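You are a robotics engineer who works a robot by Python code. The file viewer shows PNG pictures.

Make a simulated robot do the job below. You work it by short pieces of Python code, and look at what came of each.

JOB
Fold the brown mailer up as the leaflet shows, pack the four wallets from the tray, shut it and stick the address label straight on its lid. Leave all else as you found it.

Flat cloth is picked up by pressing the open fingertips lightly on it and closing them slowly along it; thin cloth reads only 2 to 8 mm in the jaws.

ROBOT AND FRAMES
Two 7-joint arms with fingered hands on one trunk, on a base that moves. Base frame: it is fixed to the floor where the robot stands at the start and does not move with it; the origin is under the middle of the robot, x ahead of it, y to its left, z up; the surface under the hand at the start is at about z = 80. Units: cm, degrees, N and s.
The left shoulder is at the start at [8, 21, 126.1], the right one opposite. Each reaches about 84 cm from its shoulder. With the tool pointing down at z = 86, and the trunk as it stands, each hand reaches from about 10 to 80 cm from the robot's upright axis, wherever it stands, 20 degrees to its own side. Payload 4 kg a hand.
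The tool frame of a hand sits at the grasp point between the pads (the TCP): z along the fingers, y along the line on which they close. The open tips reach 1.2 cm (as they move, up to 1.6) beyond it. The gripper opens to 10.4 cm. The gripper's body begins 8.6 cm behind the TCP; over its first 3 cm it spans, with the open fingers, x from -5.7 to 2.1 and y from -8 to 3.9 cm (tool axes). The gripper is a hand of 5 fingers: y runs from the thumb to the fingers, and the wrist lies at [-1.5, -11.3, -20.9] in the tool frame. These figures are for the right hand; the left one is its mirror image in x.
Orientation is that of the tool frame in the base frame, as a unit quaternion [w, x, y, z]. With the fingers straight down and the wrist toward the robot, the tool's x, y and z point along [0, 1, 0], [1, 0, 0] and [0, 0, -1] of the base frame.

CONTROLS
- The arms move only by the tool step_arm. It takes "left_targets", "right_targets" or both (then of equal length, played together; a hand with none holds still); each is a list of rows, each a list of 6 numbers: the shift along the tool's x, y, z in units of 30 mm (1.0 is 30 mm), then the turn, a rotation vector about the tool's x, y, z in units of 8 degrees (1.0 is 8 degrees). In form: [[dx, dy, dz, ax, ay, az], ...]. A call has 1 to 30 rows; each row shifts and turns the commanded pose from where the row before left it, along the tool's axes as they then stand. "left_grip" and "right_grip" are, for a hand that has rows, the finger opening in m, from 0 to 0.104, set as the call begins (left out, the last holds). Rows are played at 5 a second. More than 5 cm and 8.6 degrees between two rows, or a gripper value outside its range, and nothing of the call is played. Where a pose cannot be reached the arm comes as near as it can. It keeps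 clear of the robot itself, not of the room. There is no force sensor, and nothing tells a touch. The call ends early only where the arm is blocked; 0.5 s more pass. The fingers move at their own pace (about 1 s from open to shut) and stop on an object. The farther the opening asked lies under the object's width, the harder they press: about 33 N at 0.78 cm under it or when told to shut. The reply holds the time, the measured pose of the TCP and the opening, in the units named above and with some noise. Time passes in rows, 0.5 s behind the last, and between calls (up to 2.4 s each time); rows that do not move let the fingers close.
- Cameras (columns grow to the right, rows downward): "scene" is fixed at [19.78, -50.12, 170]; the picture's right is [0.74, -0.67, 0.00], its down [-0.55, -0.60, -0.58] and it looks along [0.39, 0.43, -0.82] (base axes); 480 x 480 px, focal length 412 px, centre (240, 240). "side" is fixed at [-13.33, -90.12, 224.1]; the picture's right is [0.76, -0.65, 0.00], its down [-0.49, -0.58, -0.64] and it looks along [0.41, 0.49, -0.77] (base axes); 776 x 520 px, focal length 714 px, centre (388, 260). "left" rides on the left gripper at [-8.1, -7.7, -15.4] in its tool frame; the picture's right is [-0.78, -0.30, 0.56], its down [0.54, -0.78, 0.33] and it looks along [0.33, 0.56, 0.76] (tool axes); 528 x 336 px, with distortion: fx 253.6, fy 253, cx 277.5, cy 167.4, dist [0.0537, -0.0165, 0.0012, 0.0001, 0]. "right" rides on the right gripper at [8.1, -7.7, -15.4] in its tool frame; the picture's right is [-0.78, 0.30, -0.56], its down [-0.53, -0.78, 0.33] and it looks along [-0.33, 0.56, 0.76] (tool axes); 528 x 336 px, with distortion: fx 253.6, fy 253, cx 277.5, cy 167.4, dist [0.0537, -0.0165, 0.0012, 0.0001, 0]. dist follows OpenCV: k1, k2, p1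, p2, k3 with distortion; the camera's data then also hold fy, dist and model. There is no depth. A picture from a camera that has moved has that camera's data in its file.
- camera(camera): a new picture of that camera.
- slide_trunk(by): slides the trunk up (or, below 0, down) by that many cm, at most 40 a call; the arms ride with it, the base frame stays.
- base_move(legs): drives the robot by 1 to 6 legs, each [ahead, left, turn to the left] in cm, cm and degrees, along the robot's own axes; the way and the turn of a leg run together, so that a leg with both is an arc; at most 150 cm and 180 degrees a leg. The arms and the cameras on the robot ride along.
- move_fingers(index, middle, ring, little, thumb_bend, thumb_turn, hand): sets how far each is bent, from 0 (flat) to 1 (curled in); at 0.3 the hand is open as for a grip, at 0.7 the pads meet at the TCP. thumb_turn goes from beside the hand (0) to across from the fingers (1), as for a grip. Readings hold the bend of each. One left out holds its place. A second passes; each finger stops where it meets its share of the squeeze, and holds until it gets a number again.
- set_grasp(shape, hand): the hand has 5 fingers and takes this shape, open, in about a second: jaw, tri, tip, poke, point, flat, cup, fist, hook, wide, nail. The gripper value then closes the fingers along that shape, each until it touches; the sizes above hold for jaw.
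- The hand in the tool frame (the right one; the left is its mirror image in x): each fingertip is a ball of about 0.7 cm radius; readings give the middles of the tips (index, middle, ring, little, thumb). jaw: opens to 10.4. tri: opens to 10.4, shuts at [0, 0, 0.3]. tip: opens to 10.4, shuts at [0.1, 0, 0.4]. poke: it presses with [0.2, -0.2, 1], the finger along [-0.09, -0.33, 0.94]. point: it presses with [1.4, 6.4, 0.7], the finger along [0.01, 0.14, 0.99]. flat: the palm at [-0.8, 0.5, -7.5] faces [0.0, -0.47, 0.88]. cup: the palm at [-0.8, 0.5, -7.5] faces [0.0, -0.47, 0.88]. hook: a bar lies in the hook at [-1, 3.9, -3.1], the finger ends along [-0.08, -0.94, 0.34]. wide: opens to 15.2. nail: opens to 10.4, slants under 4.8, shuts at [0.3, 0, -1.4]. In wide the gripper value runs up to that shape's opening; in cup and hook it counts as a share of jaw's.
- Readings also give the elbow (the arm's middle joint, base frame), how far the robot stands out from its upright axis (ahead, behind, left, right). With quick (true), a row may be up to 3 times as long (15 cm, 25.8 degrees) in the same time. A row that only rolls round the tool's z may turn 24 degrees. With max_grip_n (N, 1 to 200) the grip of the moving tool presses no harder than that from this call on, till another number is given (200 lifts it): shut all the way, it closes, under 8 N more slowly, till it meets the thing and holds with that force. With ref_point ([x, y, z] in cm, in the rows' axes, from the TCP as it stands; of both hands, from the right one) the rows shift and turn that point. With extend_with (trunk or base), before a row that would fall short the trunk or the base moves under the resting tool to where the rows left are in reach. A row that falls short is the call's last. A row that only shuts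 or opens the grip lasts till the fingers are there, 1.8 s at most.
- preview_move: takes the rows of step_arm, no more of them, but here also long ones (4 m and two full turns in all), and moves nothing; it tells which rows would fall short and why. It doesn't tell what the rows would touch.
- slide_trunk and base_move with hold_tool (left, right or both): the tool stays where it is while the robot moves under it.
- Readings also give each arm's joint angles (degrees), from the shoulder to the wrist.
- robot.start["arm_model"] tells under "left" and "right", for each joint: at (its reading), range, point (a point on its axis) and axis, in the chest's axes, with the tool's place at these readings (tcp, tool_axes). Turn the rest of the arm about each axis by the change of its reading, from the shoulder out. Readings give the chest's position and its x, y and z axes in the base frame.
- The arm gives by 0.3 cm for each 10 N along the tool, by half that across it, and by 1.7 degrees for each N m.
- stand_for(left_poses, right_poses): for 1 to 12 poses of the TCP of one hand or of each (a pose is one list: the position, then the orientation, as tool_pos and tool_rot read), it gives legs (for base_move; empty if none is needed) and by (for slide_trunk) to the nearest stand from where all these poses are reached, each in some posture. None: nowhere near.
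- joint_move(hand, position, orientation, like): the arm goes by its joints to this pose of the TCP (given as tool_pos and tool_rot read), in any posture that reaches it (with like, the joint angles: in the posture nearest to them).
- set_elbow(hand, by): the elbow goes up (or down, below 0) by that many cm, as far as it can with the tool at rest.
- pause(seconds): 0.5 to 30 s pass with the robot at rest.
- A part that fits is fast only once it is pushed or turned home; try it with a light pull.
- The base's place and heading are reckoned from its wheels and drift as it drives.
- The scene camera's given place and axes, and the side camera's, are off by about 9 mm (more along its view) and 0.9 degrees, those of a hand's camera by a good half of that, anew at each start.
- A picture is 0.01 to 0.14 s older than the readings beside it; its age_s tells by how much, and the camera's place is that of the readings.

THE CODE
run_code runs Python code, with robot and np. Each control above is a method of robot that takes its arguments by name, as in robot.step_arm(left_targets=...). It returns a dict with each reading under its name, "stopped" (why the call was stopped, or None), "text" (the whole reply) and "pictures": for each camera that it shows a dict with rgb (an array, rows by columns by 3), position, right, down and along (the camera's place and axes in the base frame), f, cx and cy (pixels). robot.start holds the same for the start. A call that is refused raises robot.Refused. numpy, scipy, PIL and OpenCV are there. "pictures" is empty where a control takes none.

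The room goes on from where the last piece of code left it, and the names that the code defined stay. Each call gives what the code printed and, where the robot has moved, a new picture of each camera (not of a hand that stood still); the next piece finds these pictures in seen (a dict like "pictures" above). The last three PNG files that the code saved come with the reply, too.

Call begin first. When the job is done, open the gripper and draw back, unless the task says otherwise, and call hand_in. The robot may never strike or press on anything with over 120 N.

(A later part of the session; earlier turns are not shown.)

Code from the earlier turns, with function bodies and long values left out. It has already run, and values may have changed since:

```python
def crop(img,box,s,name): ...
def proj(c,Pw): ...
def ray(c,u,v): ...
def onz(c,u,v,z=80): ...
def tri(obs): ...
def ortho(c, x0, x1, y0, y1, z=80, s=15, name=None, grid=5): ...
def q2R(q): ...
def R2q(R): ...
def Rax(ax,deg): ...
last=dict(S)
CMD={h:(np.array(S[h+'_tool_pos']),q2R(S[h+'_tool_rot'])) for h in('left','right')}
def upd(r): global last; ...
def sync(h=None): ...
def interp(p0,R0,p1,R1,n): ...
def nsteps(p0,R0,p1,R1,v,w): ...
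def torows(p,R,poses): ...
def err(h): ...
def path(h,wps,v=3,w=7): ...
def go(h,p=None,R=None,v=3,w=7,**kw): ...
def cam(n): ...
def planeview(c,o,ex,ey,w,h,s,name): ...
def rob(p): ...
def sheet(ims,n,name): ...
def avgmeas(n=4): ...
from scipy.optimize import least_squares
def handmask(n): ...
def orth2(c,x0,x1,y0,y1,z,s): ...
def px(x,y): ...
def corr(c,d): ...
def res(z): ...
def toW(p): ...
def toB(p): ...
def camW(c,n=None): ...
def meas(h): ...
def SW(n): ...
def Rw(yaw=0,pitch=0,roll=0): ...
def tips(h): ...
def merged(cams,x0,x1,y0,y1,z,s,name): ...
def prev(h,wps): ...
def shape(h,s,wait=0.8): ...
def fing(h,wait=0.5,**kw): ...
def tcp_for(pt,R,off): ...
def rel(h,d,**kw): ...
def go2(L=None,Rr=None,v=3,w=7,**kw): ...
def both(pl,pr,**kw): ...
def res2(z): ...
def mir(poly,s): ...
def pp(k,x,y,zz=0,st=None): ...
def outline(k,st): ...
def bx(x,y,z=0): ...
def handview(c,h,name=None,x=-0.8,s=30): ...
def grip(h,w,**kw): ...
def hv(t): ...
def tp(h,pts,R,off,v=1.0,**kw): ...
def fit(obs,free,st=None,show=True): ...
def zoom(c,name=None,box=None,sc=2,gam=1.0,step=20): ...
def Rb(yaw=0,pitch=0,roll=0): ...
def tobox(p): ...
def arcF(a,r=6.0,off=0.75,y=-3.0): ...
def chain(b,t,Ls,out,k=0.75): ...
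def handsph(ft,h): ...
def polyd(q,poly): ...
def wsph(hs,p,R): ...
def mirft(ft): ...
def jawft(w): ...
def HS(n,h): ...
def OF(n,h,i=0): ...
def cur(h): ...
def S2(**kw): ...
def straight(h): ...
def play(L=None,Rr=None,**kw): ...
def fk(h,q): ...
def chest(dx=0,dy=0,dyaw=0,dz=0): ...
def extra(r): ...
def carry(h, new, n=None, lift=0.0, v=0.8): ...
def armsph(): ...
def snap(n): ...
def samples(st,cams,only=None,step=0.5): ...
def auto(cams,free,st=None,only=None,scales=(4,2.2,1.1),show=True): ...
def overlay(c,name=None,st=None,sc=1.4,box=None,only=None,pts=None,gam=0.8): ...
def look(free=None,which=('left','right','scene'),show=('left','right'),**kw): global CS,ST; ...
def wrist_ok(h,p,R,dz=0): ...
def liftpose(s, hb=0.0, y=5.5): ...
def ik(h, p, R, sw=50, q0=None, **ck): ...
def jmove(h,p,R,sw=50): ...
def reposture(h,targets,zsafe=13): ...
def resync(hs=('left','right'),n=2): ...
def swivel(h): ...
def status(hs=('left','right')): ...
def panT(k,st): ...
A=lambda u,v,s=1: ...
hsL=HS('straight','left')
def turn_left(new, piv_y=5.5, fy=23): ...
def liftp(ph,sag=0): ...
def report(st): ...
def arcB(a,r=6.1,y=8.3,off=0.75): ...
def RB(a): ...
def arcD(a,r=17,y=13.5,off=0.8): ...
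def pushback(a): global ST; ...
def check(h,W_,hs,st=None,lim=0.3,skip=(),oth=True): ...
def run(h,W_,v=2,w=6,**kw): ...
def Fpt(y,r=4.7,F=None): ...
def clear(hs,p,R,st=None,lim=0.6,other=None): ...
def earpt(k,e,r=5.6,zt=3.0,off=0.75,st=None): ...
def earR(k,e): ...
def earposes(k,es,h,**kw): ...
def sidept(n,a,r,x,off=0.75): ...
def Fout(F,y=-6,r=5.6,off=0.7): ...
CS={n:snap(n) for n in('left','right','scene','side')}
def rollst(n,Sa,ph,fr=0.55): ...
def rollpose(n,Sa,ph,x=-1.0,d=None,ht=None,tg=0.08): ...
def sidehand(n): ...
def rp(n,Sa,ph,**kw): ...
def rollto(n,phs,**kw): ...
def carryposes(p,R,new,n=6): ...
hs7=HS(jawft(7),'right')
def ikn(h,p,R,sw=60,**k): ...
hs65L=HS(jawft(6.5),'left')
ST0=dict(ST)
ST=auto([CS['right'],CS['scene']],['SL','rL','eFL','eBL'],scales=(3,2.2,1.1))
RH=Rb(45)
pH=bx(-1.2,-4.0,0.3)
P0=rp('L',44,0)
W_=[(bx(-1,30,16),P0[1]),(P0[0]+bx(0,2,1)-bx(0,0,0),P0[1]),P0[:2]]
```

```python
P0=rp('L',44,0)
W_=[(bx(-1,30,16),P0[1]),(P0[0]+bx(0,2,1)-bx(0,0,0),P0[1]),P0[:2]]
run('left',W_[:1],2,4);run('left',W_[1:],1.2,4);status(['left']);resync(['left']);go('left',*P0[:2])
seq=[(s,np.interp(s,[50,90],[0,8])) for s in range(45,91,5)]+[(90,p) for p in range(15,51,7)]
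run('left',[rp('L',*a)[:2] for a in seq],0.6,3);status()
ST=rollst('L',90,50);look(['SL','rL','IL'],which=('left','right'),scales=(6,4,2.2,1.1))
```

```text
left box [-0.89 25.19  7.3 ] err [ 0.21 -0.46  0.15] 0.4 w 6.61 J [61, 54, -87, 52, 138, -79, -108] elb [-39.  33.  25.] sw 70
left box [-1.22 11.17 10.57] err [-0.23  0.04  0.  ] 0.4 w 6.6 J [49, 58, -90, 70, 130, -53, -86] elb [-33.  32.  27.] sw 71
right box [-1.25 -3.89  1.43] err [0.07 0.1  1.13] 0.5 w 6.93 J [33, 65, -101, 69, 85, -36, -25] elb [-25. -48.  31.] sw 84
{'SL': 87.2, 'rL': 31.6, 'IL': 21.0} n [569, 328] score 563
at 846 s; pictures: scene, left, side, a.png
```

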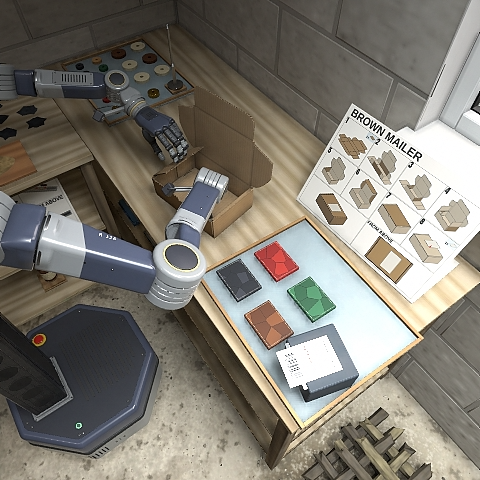

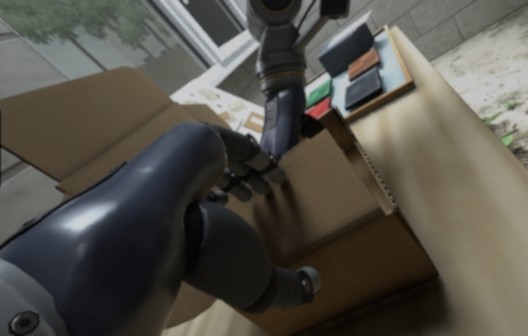

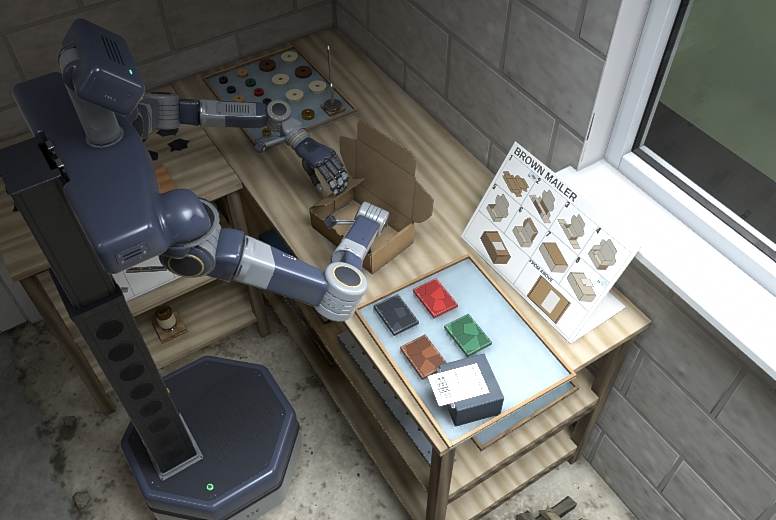

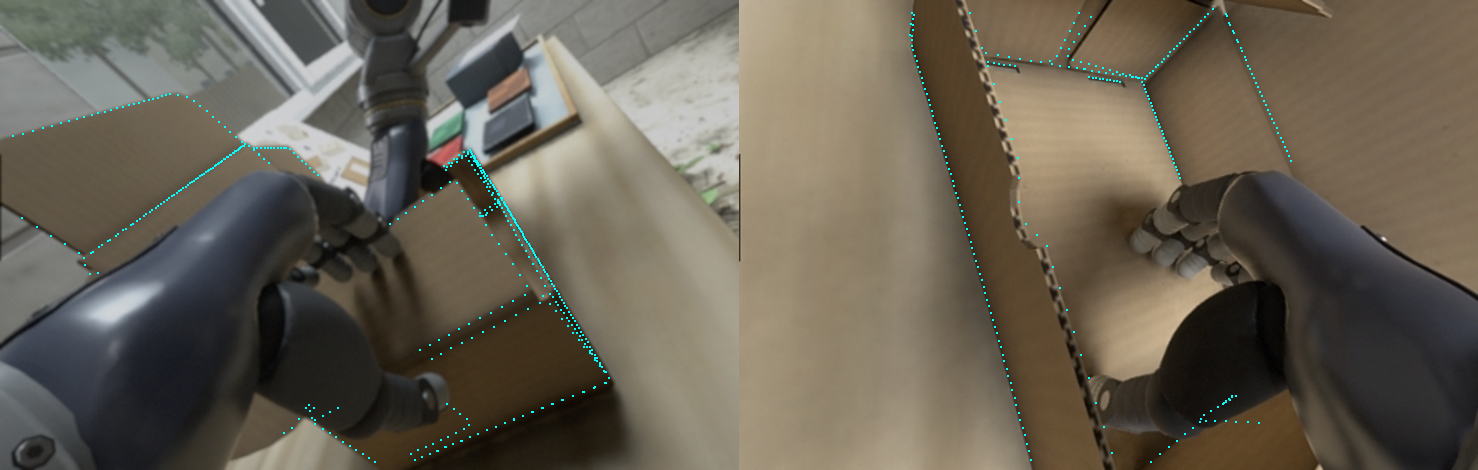

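```python
ST=auto([CS['left'],CS['right']],['x','y','yaw','SL','rL','IL'],scales=(2.2,1.1))
run('left',[rp('L',90,p)[:2] for p in range(55,91,5)],0.5,3);status(['left'])
rollto('L',[100,110,120,130,140,150])
ST=rollst('L',90,150);look(['SL','rL','IL'],which=('left','right'),scales=(6,4,2.2,1.1),show=())
sheet([overlay(CS['left'],gam=0.55),overlay(CS['right'])],2,'a.png');status()
```

```text
{'x': 0.11, 'y': -12.36, 'yaw': 12.8, 'SL': 85.5, 'rL': 32.7, 'IL': 21.0} n [568, 329] score 594
left box [-1.11  9.59  6.92] err [-0.17  0.24  0.03] 0.3 w 6.64 J [45, 54, -90, 65, 130, -52, -91] elb [-33.  30.  26.] sw 69
100 w 6.2 5.89 [-0.25  0.22 -0.04] 0.1 [[6.0, 7.4], [12.8, 4.5]]
110 w 5.7 5.71 [-0.17  0.05  0.17] 0.3 [[5.9, 6.7], [12.8, 4.4]]
120 w 5.3 5.03 [-0.21  0.18  0.14] 0.2 [[6.3, 5.6], [12.8, 4.3]]
130 w 4.7 4.51 [-0.31  0.12  0.18] 0.2 [[6.8, 5.0], [12.7, 4.3]]
140 w 4.1 3.82 [-0.19  0.41  0.26] 0.2 [[7.9, 4.2], [12.9, 4.1]]
150 w 3.4 2.92 [-0.25  0.5   0.23] 0.2 [[8.8, 3.5], [12.7, 3.7]]
{'SL': 87.5, 'rL': 93.0, 'IL': 78.2} n [401, 211] score 348
left box [-1.13 10.7   3.87] err [-0.25  0.5   0.23] 0.2 w 2.92 J [31, 75, -108, 68, 114, -42, -56] elb [-25.  28.  36.] sw 97
right box [-1.04 -3.66  1.48] err [0.19 0.13 1.18] 0.8 w 6.7 J [34, 65, -101, 69, 85, -36, -25] elb [-25. -48.  31.] sw 84
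at 855 s; pictures: scene, left, side, a.png
```

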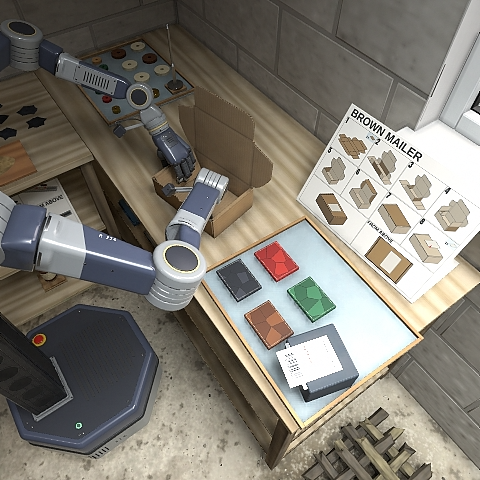

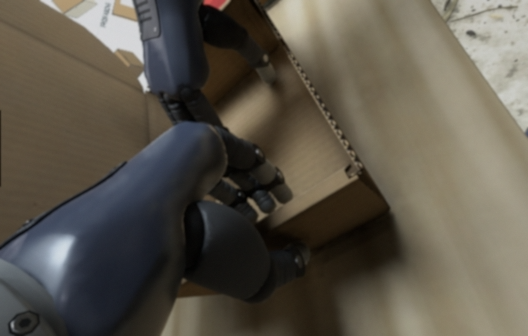

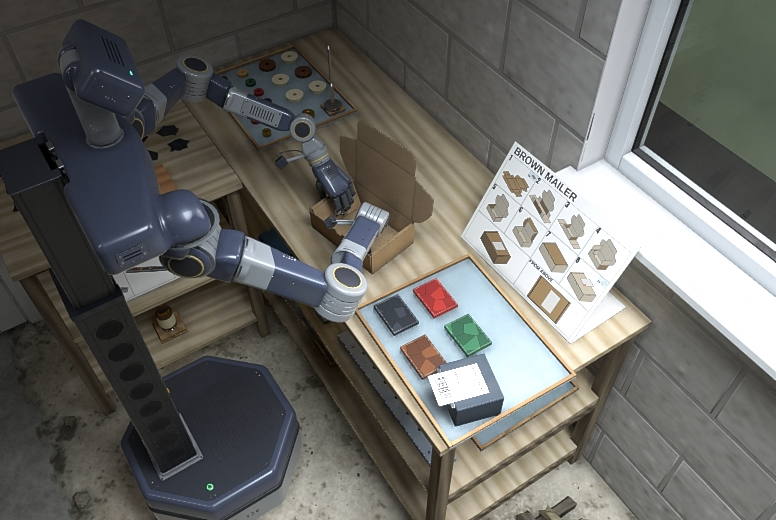

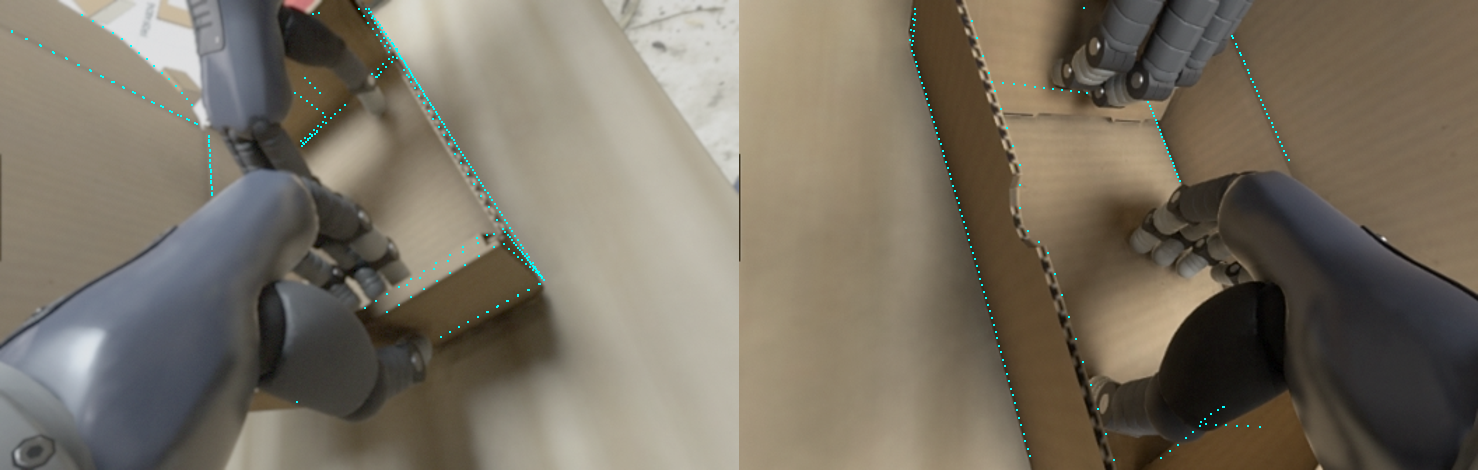

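```python
def stepgrip(h,p,R,w):
    ps=path(h,[(p,R)],0.4,3);play(**{('L' if h=='left' else 'Rr'):ps,h+'_grip':float(w)/100});robot.pause(seconds=0.5)
    e=err(h);print('w',w,last[h+'_grip_width'],e[0],e[1],np.round(tobox(tips(h))[[1,4],1:],2).tolist())
RLr=Rb(-90,0)
stepgrip('left',bx(-1,10.7,3.5),RLr,2.4)
stepgrip('left',bx(-1,11.0,3.4),RLr,1.6)
c1=snap('right')
stepgrip('left',bx(-1,11.25,3.3),RLr,0.6)
c2=snap('right')
stepgrip('left',bx(-1,11.25,3.3),RLr,3.2)
c3=snap('right')
sheet([zoom(c,box=(150,0,370,130),sc=3.5,gam=0.7) for c in(c1,c2,c3)],2,'a.png')
```

```text
w 2.4 2.24 [-0.22  0.26  0.09] 0.2 [[9.3, 3.29], [12.62, 3.44]]
w 1.6 2.14 [-0.17  0.11  0.17] 0.4 [[9.46, 3.38], [12.63, 3.33]]
w 0.6 1.65 [-0.33 -0.01  0.3 ] 0.4 [[9.88, 3.38], [12.59, 3.48]]
w 3.2 3.19 [-0.25  0.27  0.06] 0.2 [[9.32, 2.97], [13.95, 2.98]]
at 862 s; pictures: scene, left, side, a.png
```

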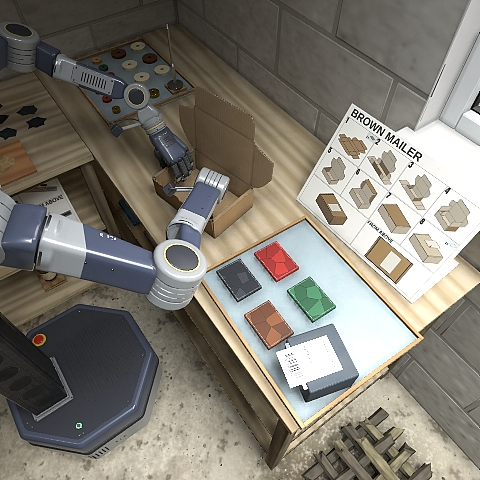

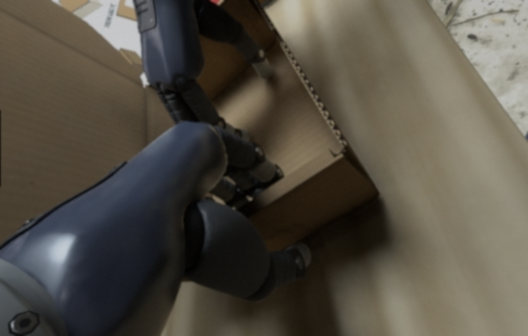

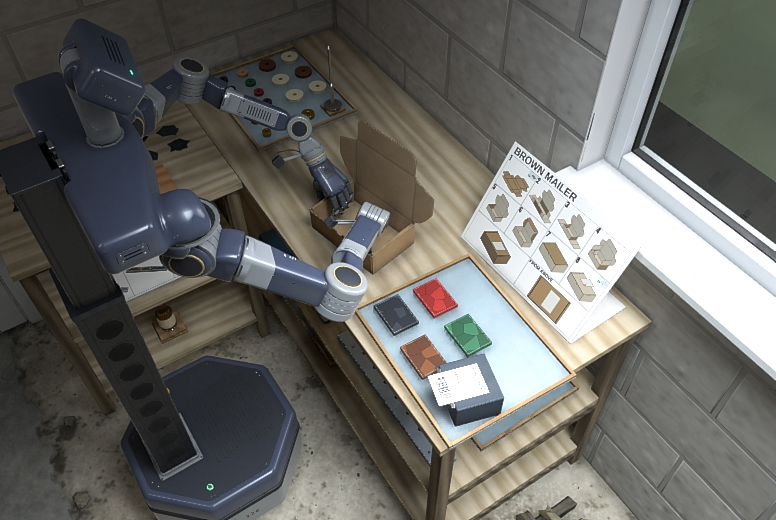

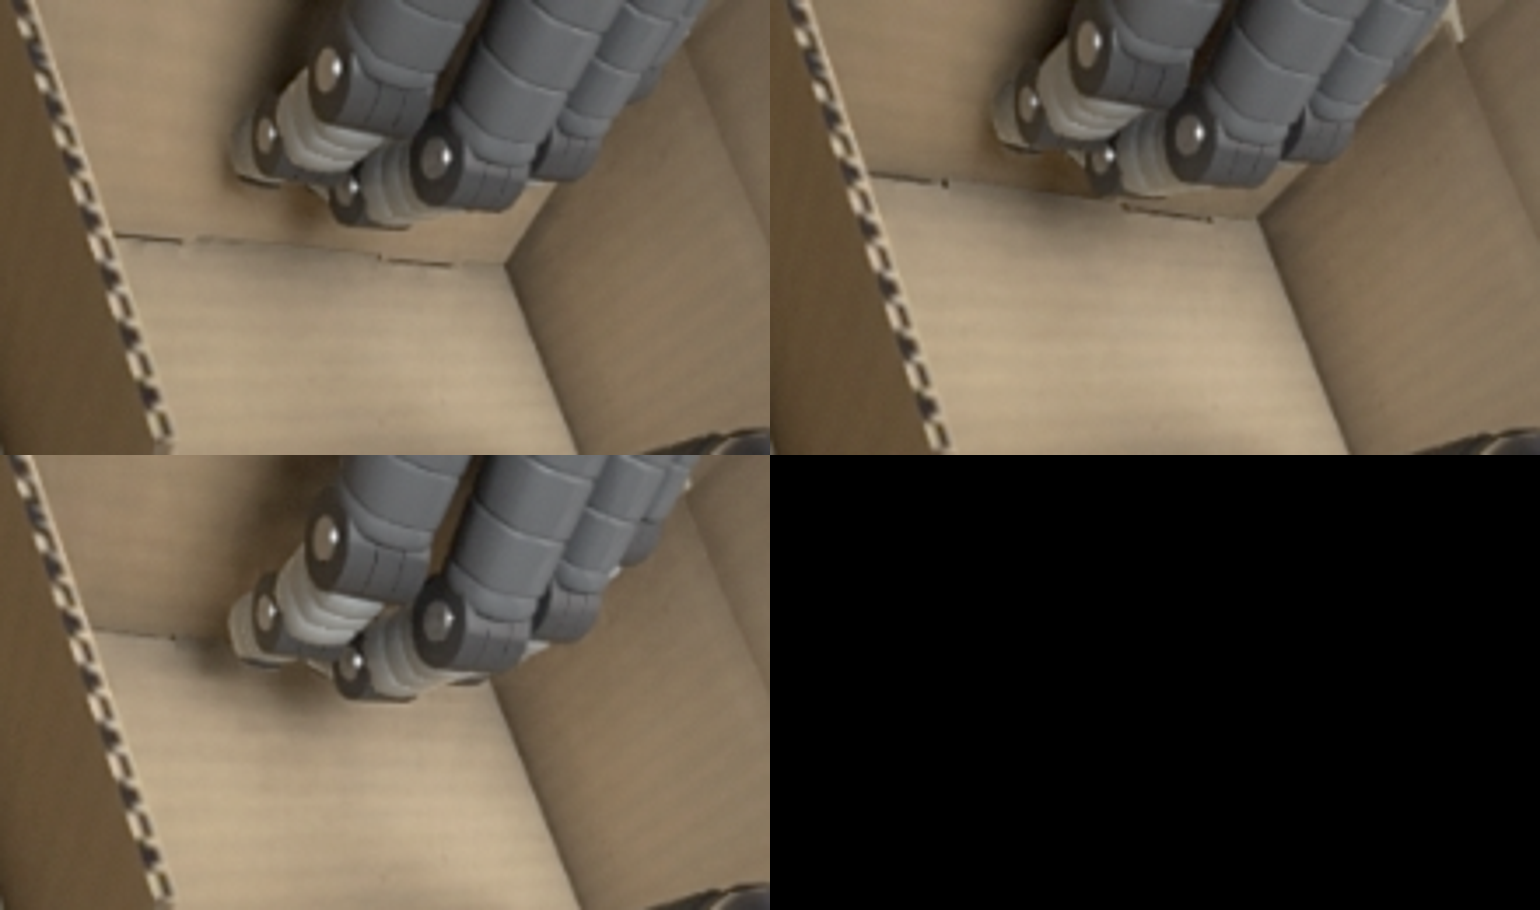

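```python
stepgrip('left',bx(-1,11.3,2.3),RLr,3.2)
stepgrip('left',bx(-1,11.3,2.3),RLr,1.6)
stepgrip('left',bx(-1,11.3,2.3),RLr,0.3)
c2=snap('right')
stepgrip('left',bx(-1,11.3,2.3),RLr,3.5)
go('left',bx(-1,11.8,12),RLr,v=1.5)
ST.update(SL=90,rL=90,IL=90)
c3=snap('right')
W_=[(bx(-5,20,18),Rb(-70))];assert check('left',W_,HS(jawft(3.5),'left'))==0
run('left',W_,2.5,5)
rel('right',[0,0,2.5],v=1);resync();rel('right',[0,0,10],v=2)
look(['x','y','yaw','F','B','SL','SR'],which=('left','right','scene'),show=(),scales=(4,2.2,1.1))
sheet([zoom(c,box=(150,0,370,130),sc=3.3,gam=0.7) for c in(c2,c3)]+[overlay(CS['left']),overlay(CS['right'])],2,'a.png');status()
```

```text
w 3.2 3.19 [-0.34  0.24  0.14] 0.2 [[9.36, 2.05], [13.99, 2.06]]
w 1.6 1.61 [-0.34  0.24  0.15] 0.2 [[10.11, 2.02], [13.13, 2.33]]
w 0.3 0.68 [-0.26  0.14  0.06] 0.4 [[10.49, 2.02], [12.44, 2.16]]
w 3.5 3.56 [-0.26  0.18  0.07] 0.3 [[9.18, 2.05], [14.04, 2.21]]
{'x': 0.14, 'y': -12.56, 'yaw': 13.0, 'F': 87.9, 'B': 86.8, 'SL': 88.3, 'SR': 89.7} n [728, 631, 503] score 1041
left box [-4.97 20.38 18.14] err [ 0.17 -0.2  -0.14] 0.1 w 3.63 J [58, 100, -106, 103, 112, -37, -26] elb [-35.  37.  49.] sw 108
right box [-1.15 -3.74 12.66] err [ 0.07  0.08 -0.04] 0.1 w 6.96 J [37, 78, -95, 81, 87, -47, -15] elb [-24. -50.  37.] sw 86
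at 877 s; pictures: scene, right, left, side, a.png
```

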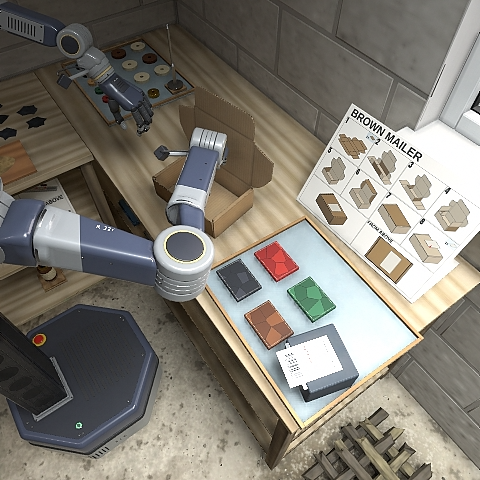

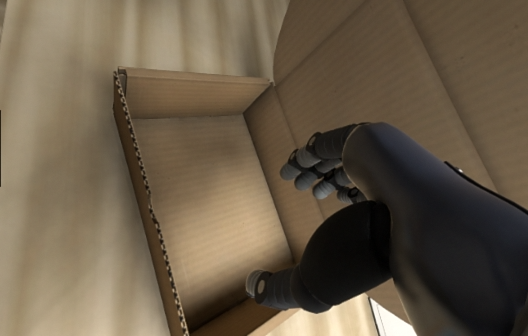

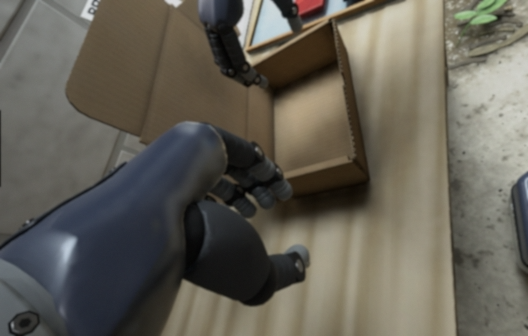

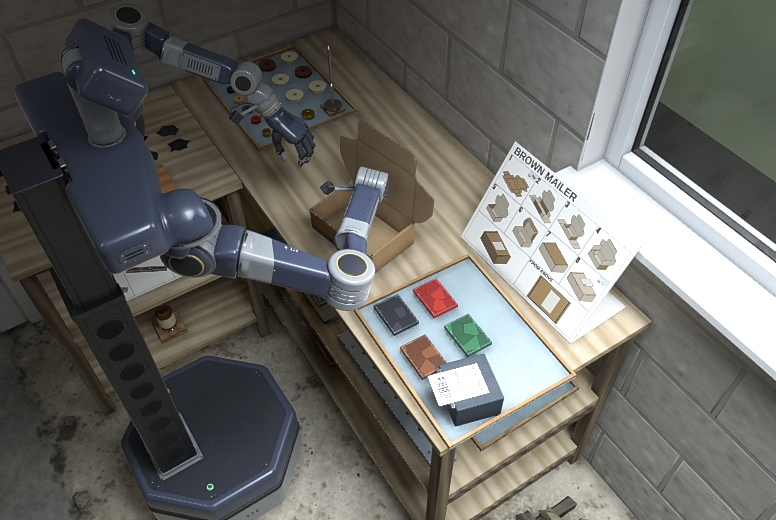

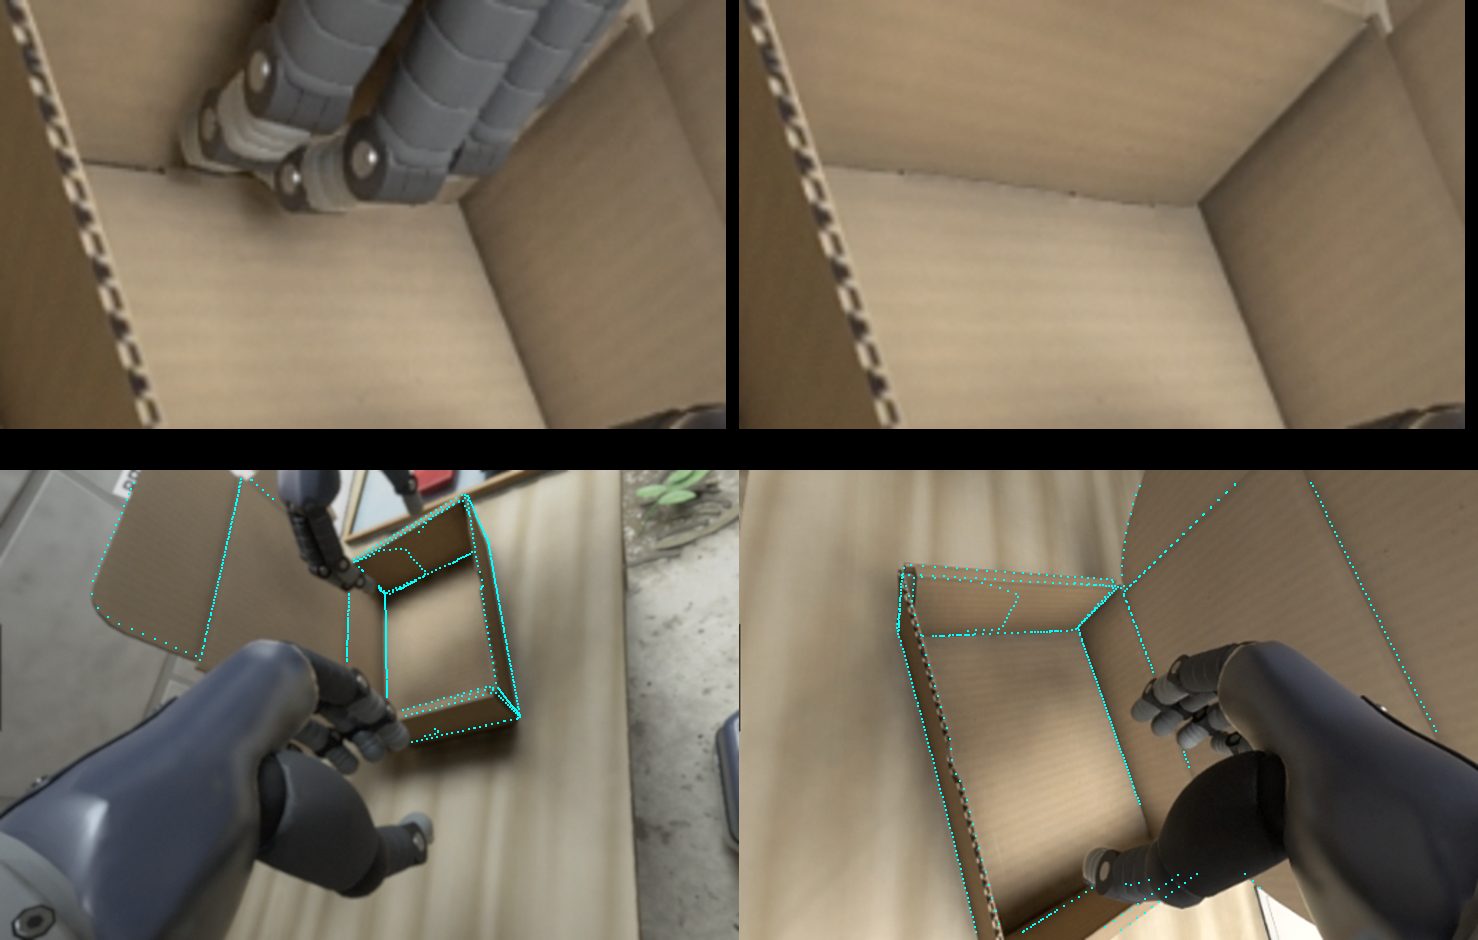

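```python
ST.update(SL=89.5,SR=90)
grip('right',9.0);hs9=HS(jawft(9),'right')
W_=[(bx(-4,-10,16),Rb(35)),(np.array([-8,-40,16.]),Rw(20)),(np.array([-6,-58,16.]),Rw(0))]
assert check('right',W_,hs9)==0
run('right',W_,3,6);robot.pause(seconds=0.5);V1=snap('right');status(['right'])
zoom(V1,'a.png',sc=2.6)
```

```text
right box [-16.24 -42.97  15.87] err [-0.05 -0.08 -0.13] 0.4 w 8.94 J [88, 83, -95, 86, 84, -47, -1] elb [-47. -61.  40.] sw 89
at 883 s; pictures: scene, right, side, a.png
```

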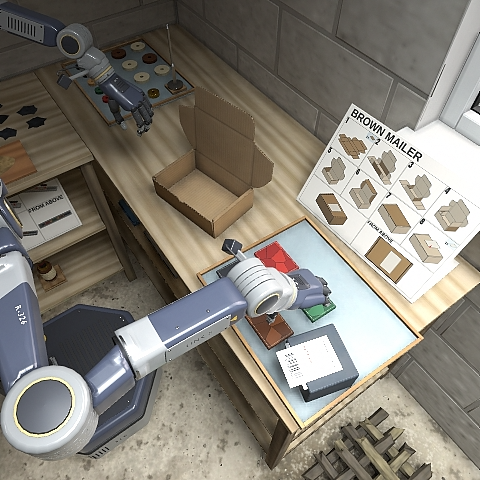

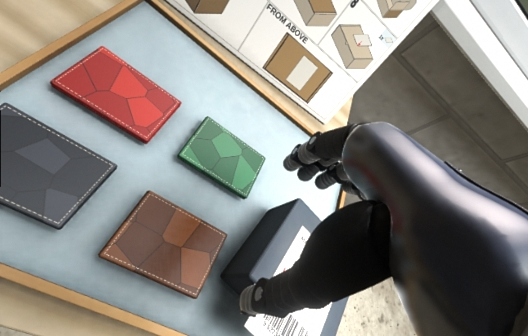

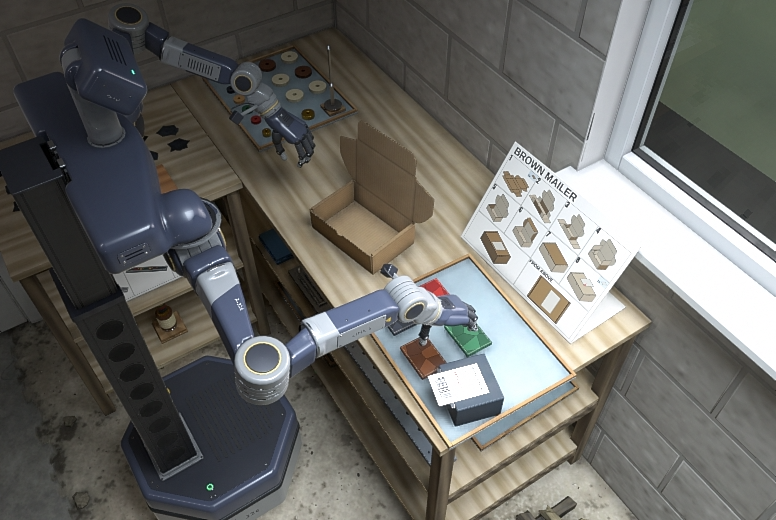

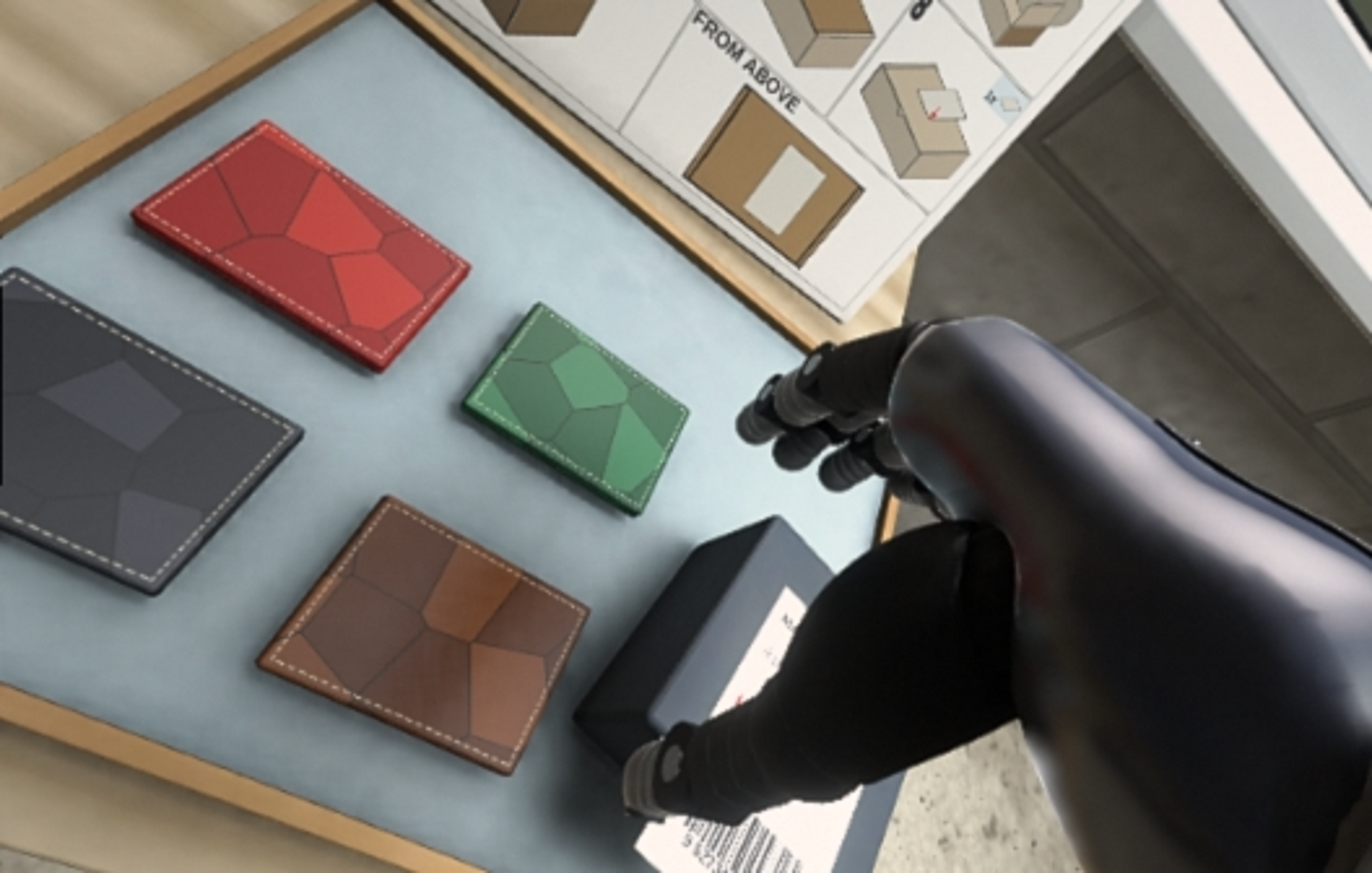

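```python
W_=[(np.array([-3,-76,19.]),Rw(0))]
assert check('right',W_,hs9)==0
run('right',W_,3,6);robot.pause(seconds=0.5);V2=snap('right');status(['right'])
W_=[(np.array([-12,-60,17.]),Rw(0,10)),(np.array([-14,-50,11.]),Rw(0,20))]
assert check('right',W_,hs9)==0
run('right',W_,3,6);robot.pause(seconds=0.5);V3=snap('right');status(['right'])
zoom(V2,'a.png',sc=2.6);zoom(V3,'b.png',sc=2.6)
```

```text
right box [-17.47 -61.13  18.8 ] err [-0.19 -0.05 -0.2 ] 0.4 w 8.94 J [72, 84, -80, 32, 104, -62, -46] elb [-39. -60.  40.] sw 79
right box [-22.47 -33.33  10.98] err [-0.28 -0.08 -0.02] 0.2 w 8.94 J [107, 86, -127, 113, -13, -13, 90] elb [-57. -60.  42.] sw 109
at 889 s; pictures: scene, right, side, a.png, b.png
```

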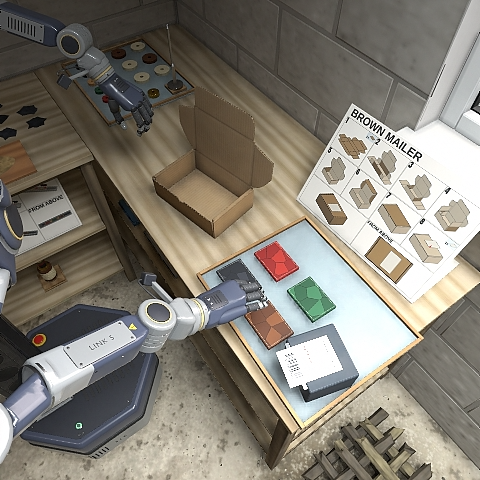

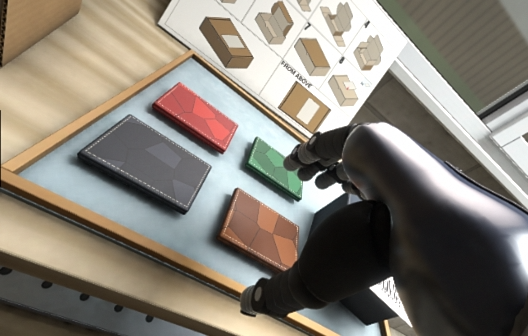

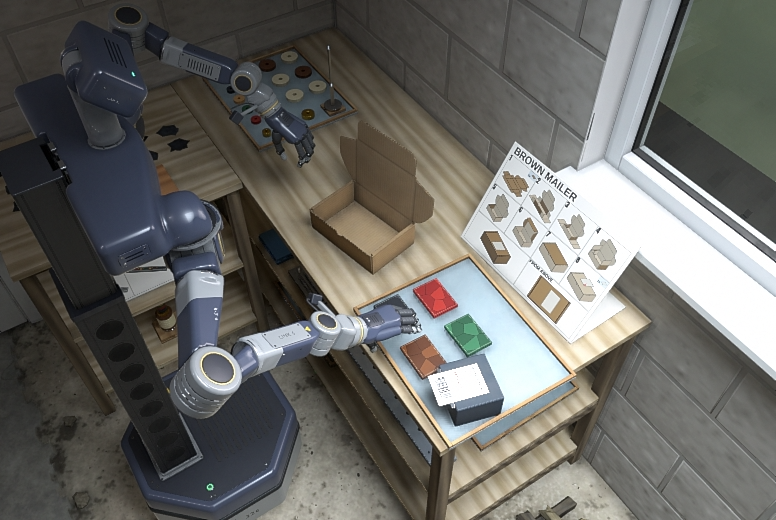

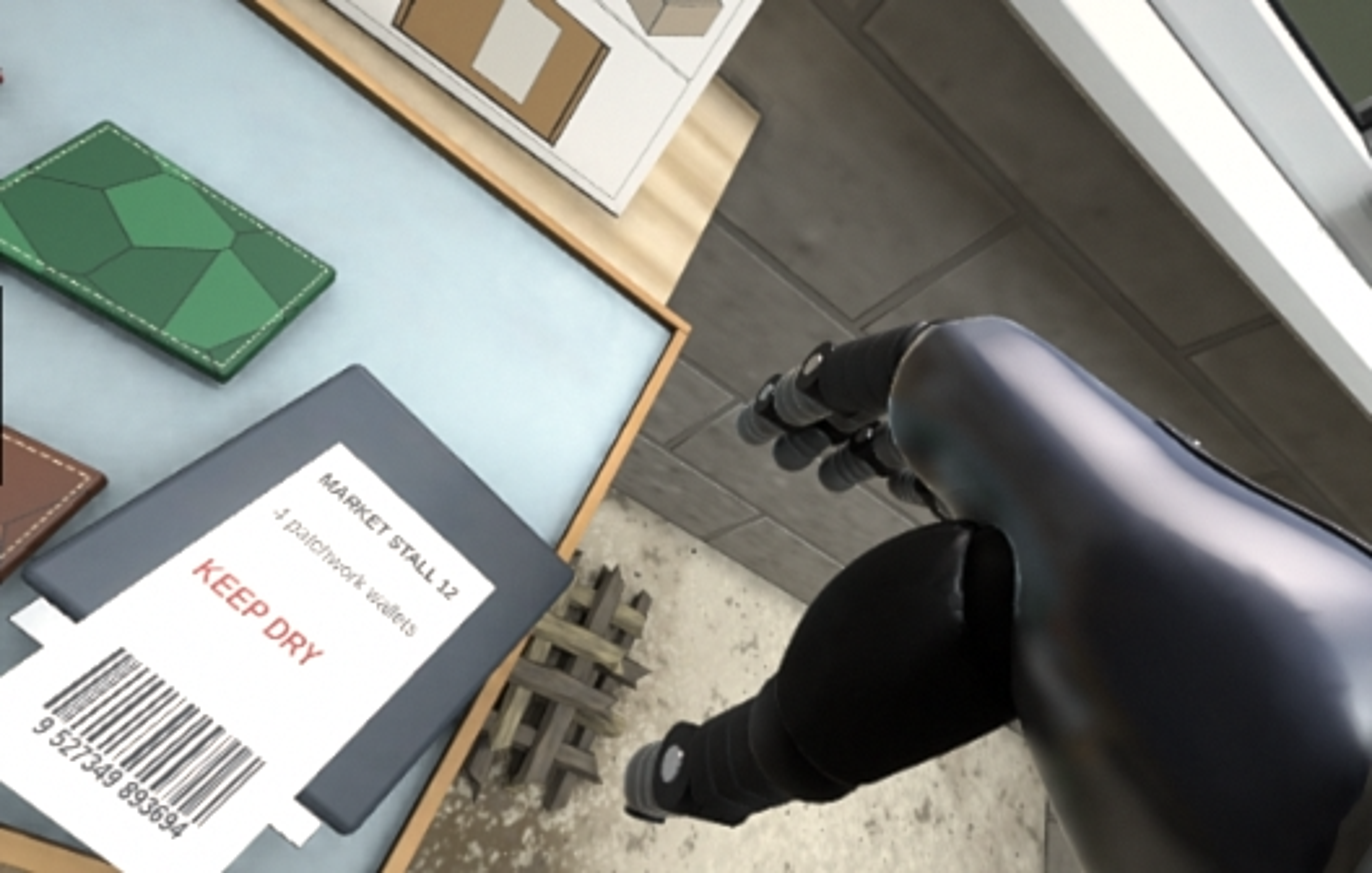

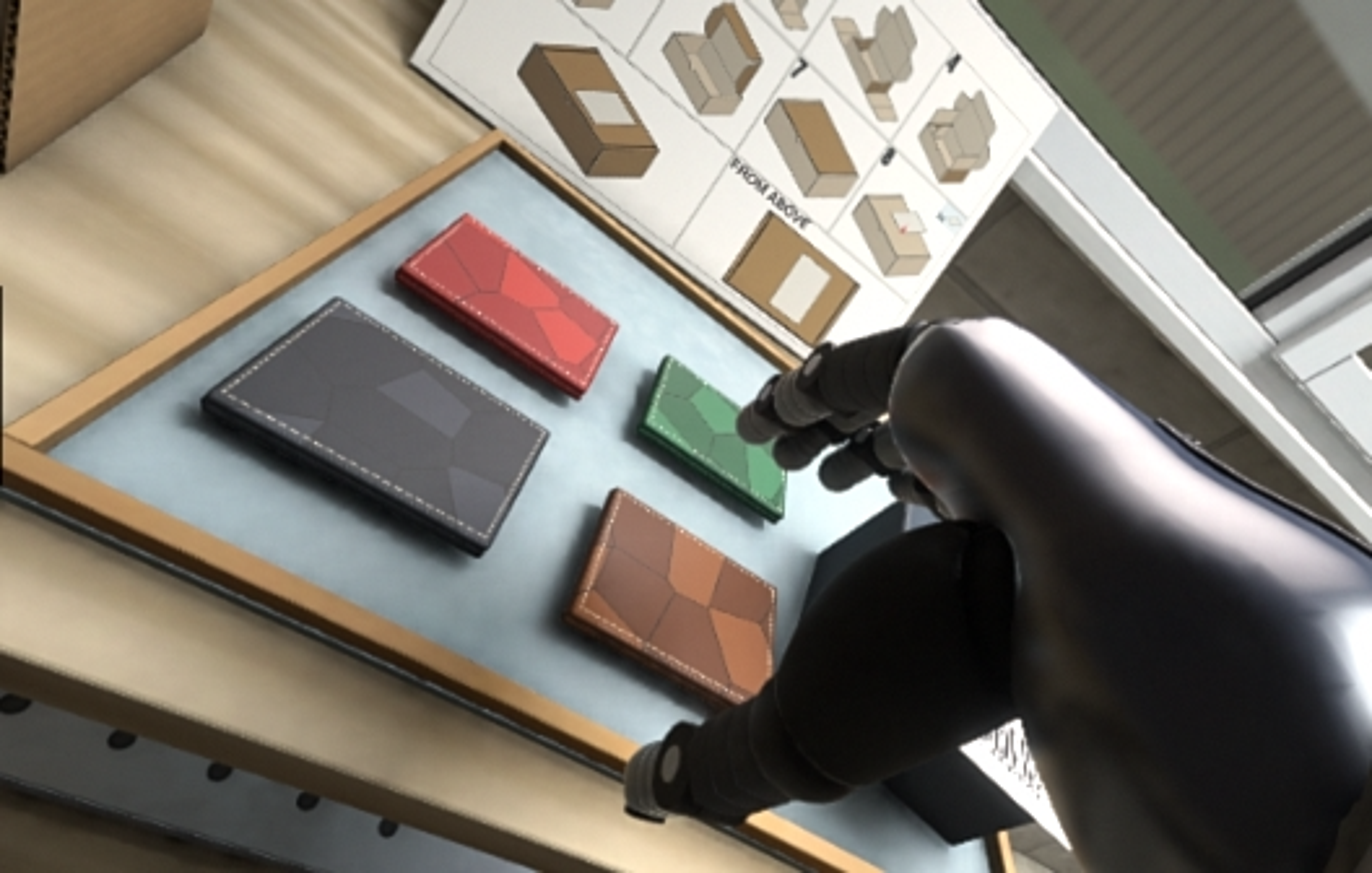

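```python
O={'red':{0:[(V1,264,120),(V3,467,214)],1:[(V1,471,266),(V3,619,323)],2:[(V1,383,366),(V3,586,391)],3:[(V1,131,212),(V3,396,269)]},
'black':{0:[(V1,13,268),(V3,338,297)],1:[(V1,304,432),(V3,551,432)],2:[(V1,154,592),(V3,486,545)],3:[(V3,202,400)]},
'green':{0:[(V1,540,302),(V2,107,121),(V3,668,355)],1:[(V1,690,410),(V2,336,270)],2:[(V1,640,511),(V2,226,376),(V3,782,516)],3:[(V1,462,403),(V3,641,422)]},
'brown':{0:[(V1,388,495),(V3,616,489)],1:[(V1,591,610),(V2,106,478),(V3,777,589)],2:[(V1,512,772)],3:[(V1,257,660),(V3,568,612)]}}
def rectpts(x,y,z,yaw,a,b): return np.array([Rax('z',yaw)@np.array([sx*a/2,sy*b/2,0])+[x,y,z] for sx,sy in((1,1),(1,-1),(-1,-1),(-1,1))])
def fitrect(o,z0,sc=2.6,fix={}):
    keys=['x','y','z','yaw','a','b'];fr=[k for k in keys if k not in fix];d0=dict(zip(keys,z0));d0.update(fix)
    def f(v):
        d=dict(d0);d.update(zip(fr,v));P=rectpts(*[d[k] for k in keys])
        return np.concatenate([proj(c,P[i])[0]-np.array([u,v_])/sc for i,l in o.items() for c,u,v_ in l])
    so=least_squares(f,[d0[k] for k in fr]);d0.update(zip(fr,so.x));return {k:round(float(d0[k]),2) for k in keys},round(float(np.sqrt(np.mean(so.fun**2))),2)
WAL={}
for n,o in O.items():
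    WAL[n],r=fitrect(o,[0,-47,2,0,7.3,10.2]);print(n,WAL[n],r)
# thickness
for (u,v),(u2,v2) in(((486,545),(481,558)),((202,400),(205,414)),((586,391),(581,400))):
    p=onz(V3,u/2.6,v/2.6,WAL['black']['z']);zs=np.arange(0,3,0.05);e=[np.linalg.norm(proj(V3,p-[0,0,t])[0]-np.array([u2,v2])/2.6) for t in zs];print(zs[np.argmin(e)],min(e))
sheet([zoom(V3,box=(60,100,230,230),sc=6,gam=0.7),zoom(V3,box=(200,160,320,290),sc=6,gam=0.7)],2,'a.png')
```

```text
red {'x': 4.01, 'y': -41.39, 'z': 2.04, 'yaw': -1.17, 'a': 7.1, 'b': 9.86} 0.55
black {'x': -7.04, 'y': -40.51, 'z': 2.04, 'yaw': -1.3, 'a': 7.08, 'b': 9.81} 0.84
green {'x': 4.34, 'y': -54.7, 'z': 2.0, 'yaw': -1.33, 'a': 7.01, 'b': 9.83} 0.51
brown {'x': -8.0, 'y': -54.17, 'z': 1.98, 'yaw': -1.71, 'a': 6.97, 'b': 9.91} 0.49
0.7000000000000001 1.9313851594799096
0.6000000000000001 2.9807056385718766
0.65 0.7736391242127697
at 889 s; pictures: none, as the robot has not moved
```

```python
sheet([zoom(V3,box=(60,100,230,230),sc=5,gam=0.7),zoom(V3,box=(200,160,320,290),sc=5,gam=0.7)],2,'a.png')
print(tri([(V1,372/2.6,3/2.6),(V3,499/2.6,147/2.6)]))
```

```text
(array([ 18.58228115, -34.81955154,   1.12542403]), [0.05, 0.05])
at 889 s; pictures: a.png
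```

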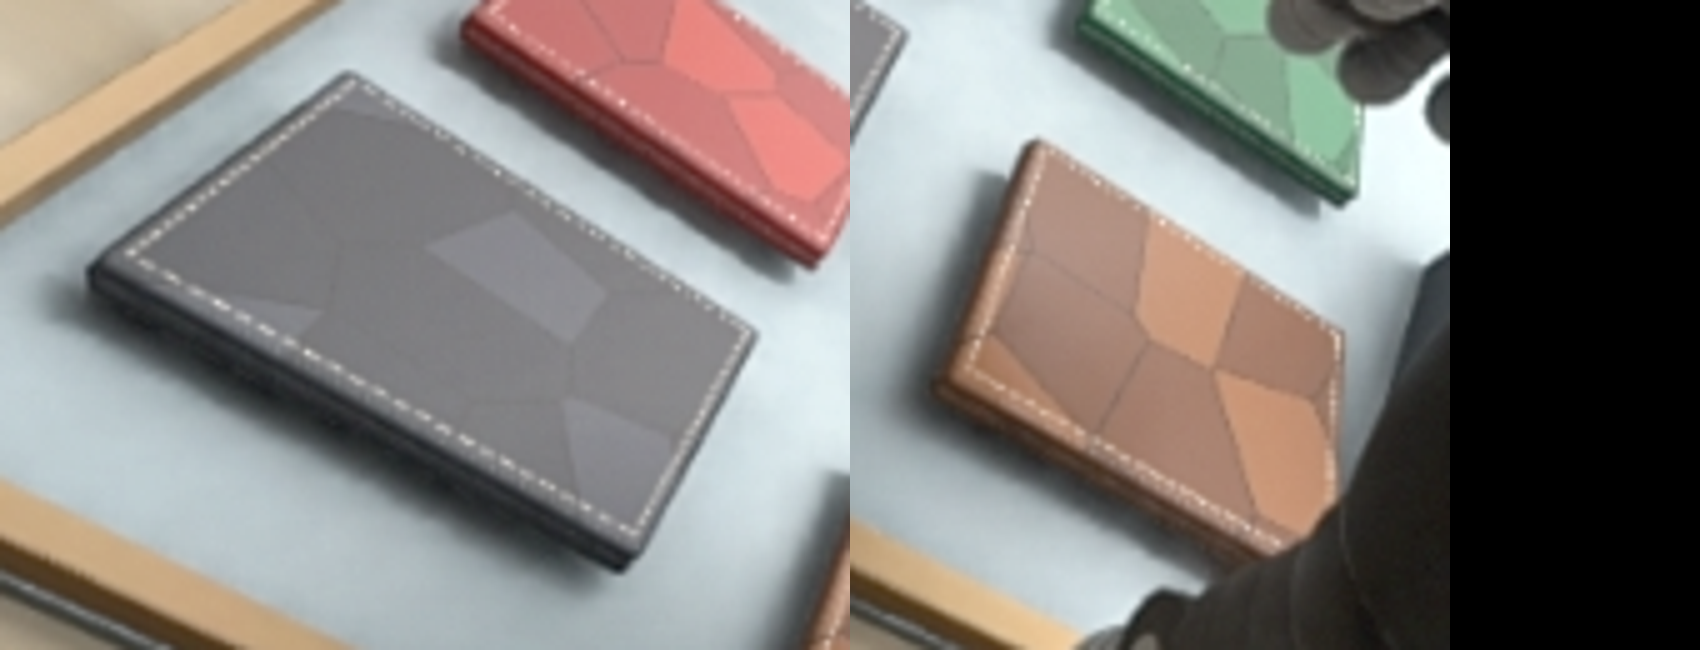

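```python
s=2.6
print('disp back-left top',tri([(V1,778/s,516/s),(V2,357/s,364/s)]))
print('disp front-left top',tri([(V1,652/s,720/s),(V2,24/s,577/s)]))
print('label back-left',tri([(V1,786/s,587/s),(V2,339/s,443/s)]))
print('disp front-left bottom',onz(V1,574/s,717/s,0.7),'back-left bottom',onz(V1,698/s,548/s,0.7))
sheet([ortho(V1,-20,22,-66,-30,z=1.9,s=17),ortho(V2,-20,22,-82,-46,z=6.0,s=17)],2,'a.png')
```

```text
disp back-left top (array([  1.41117692, -63.79133364,   7.82097071]), [0.02, 0.02])
disp front-left top (array([ -8.87675479, -61.11394982,   7.91451311]), [0.01, 0.01])
label back-left (array([ -1.64808041, -65.04201309,   8.10420228]), [0.0, 0.0])
disp front-left bottom [ -8.72031401 -61.01443648   0.7       ] back-left bottom [  1.36541615 -63.85117778   0.7       ]
at 889 s; pictures: a.png
```

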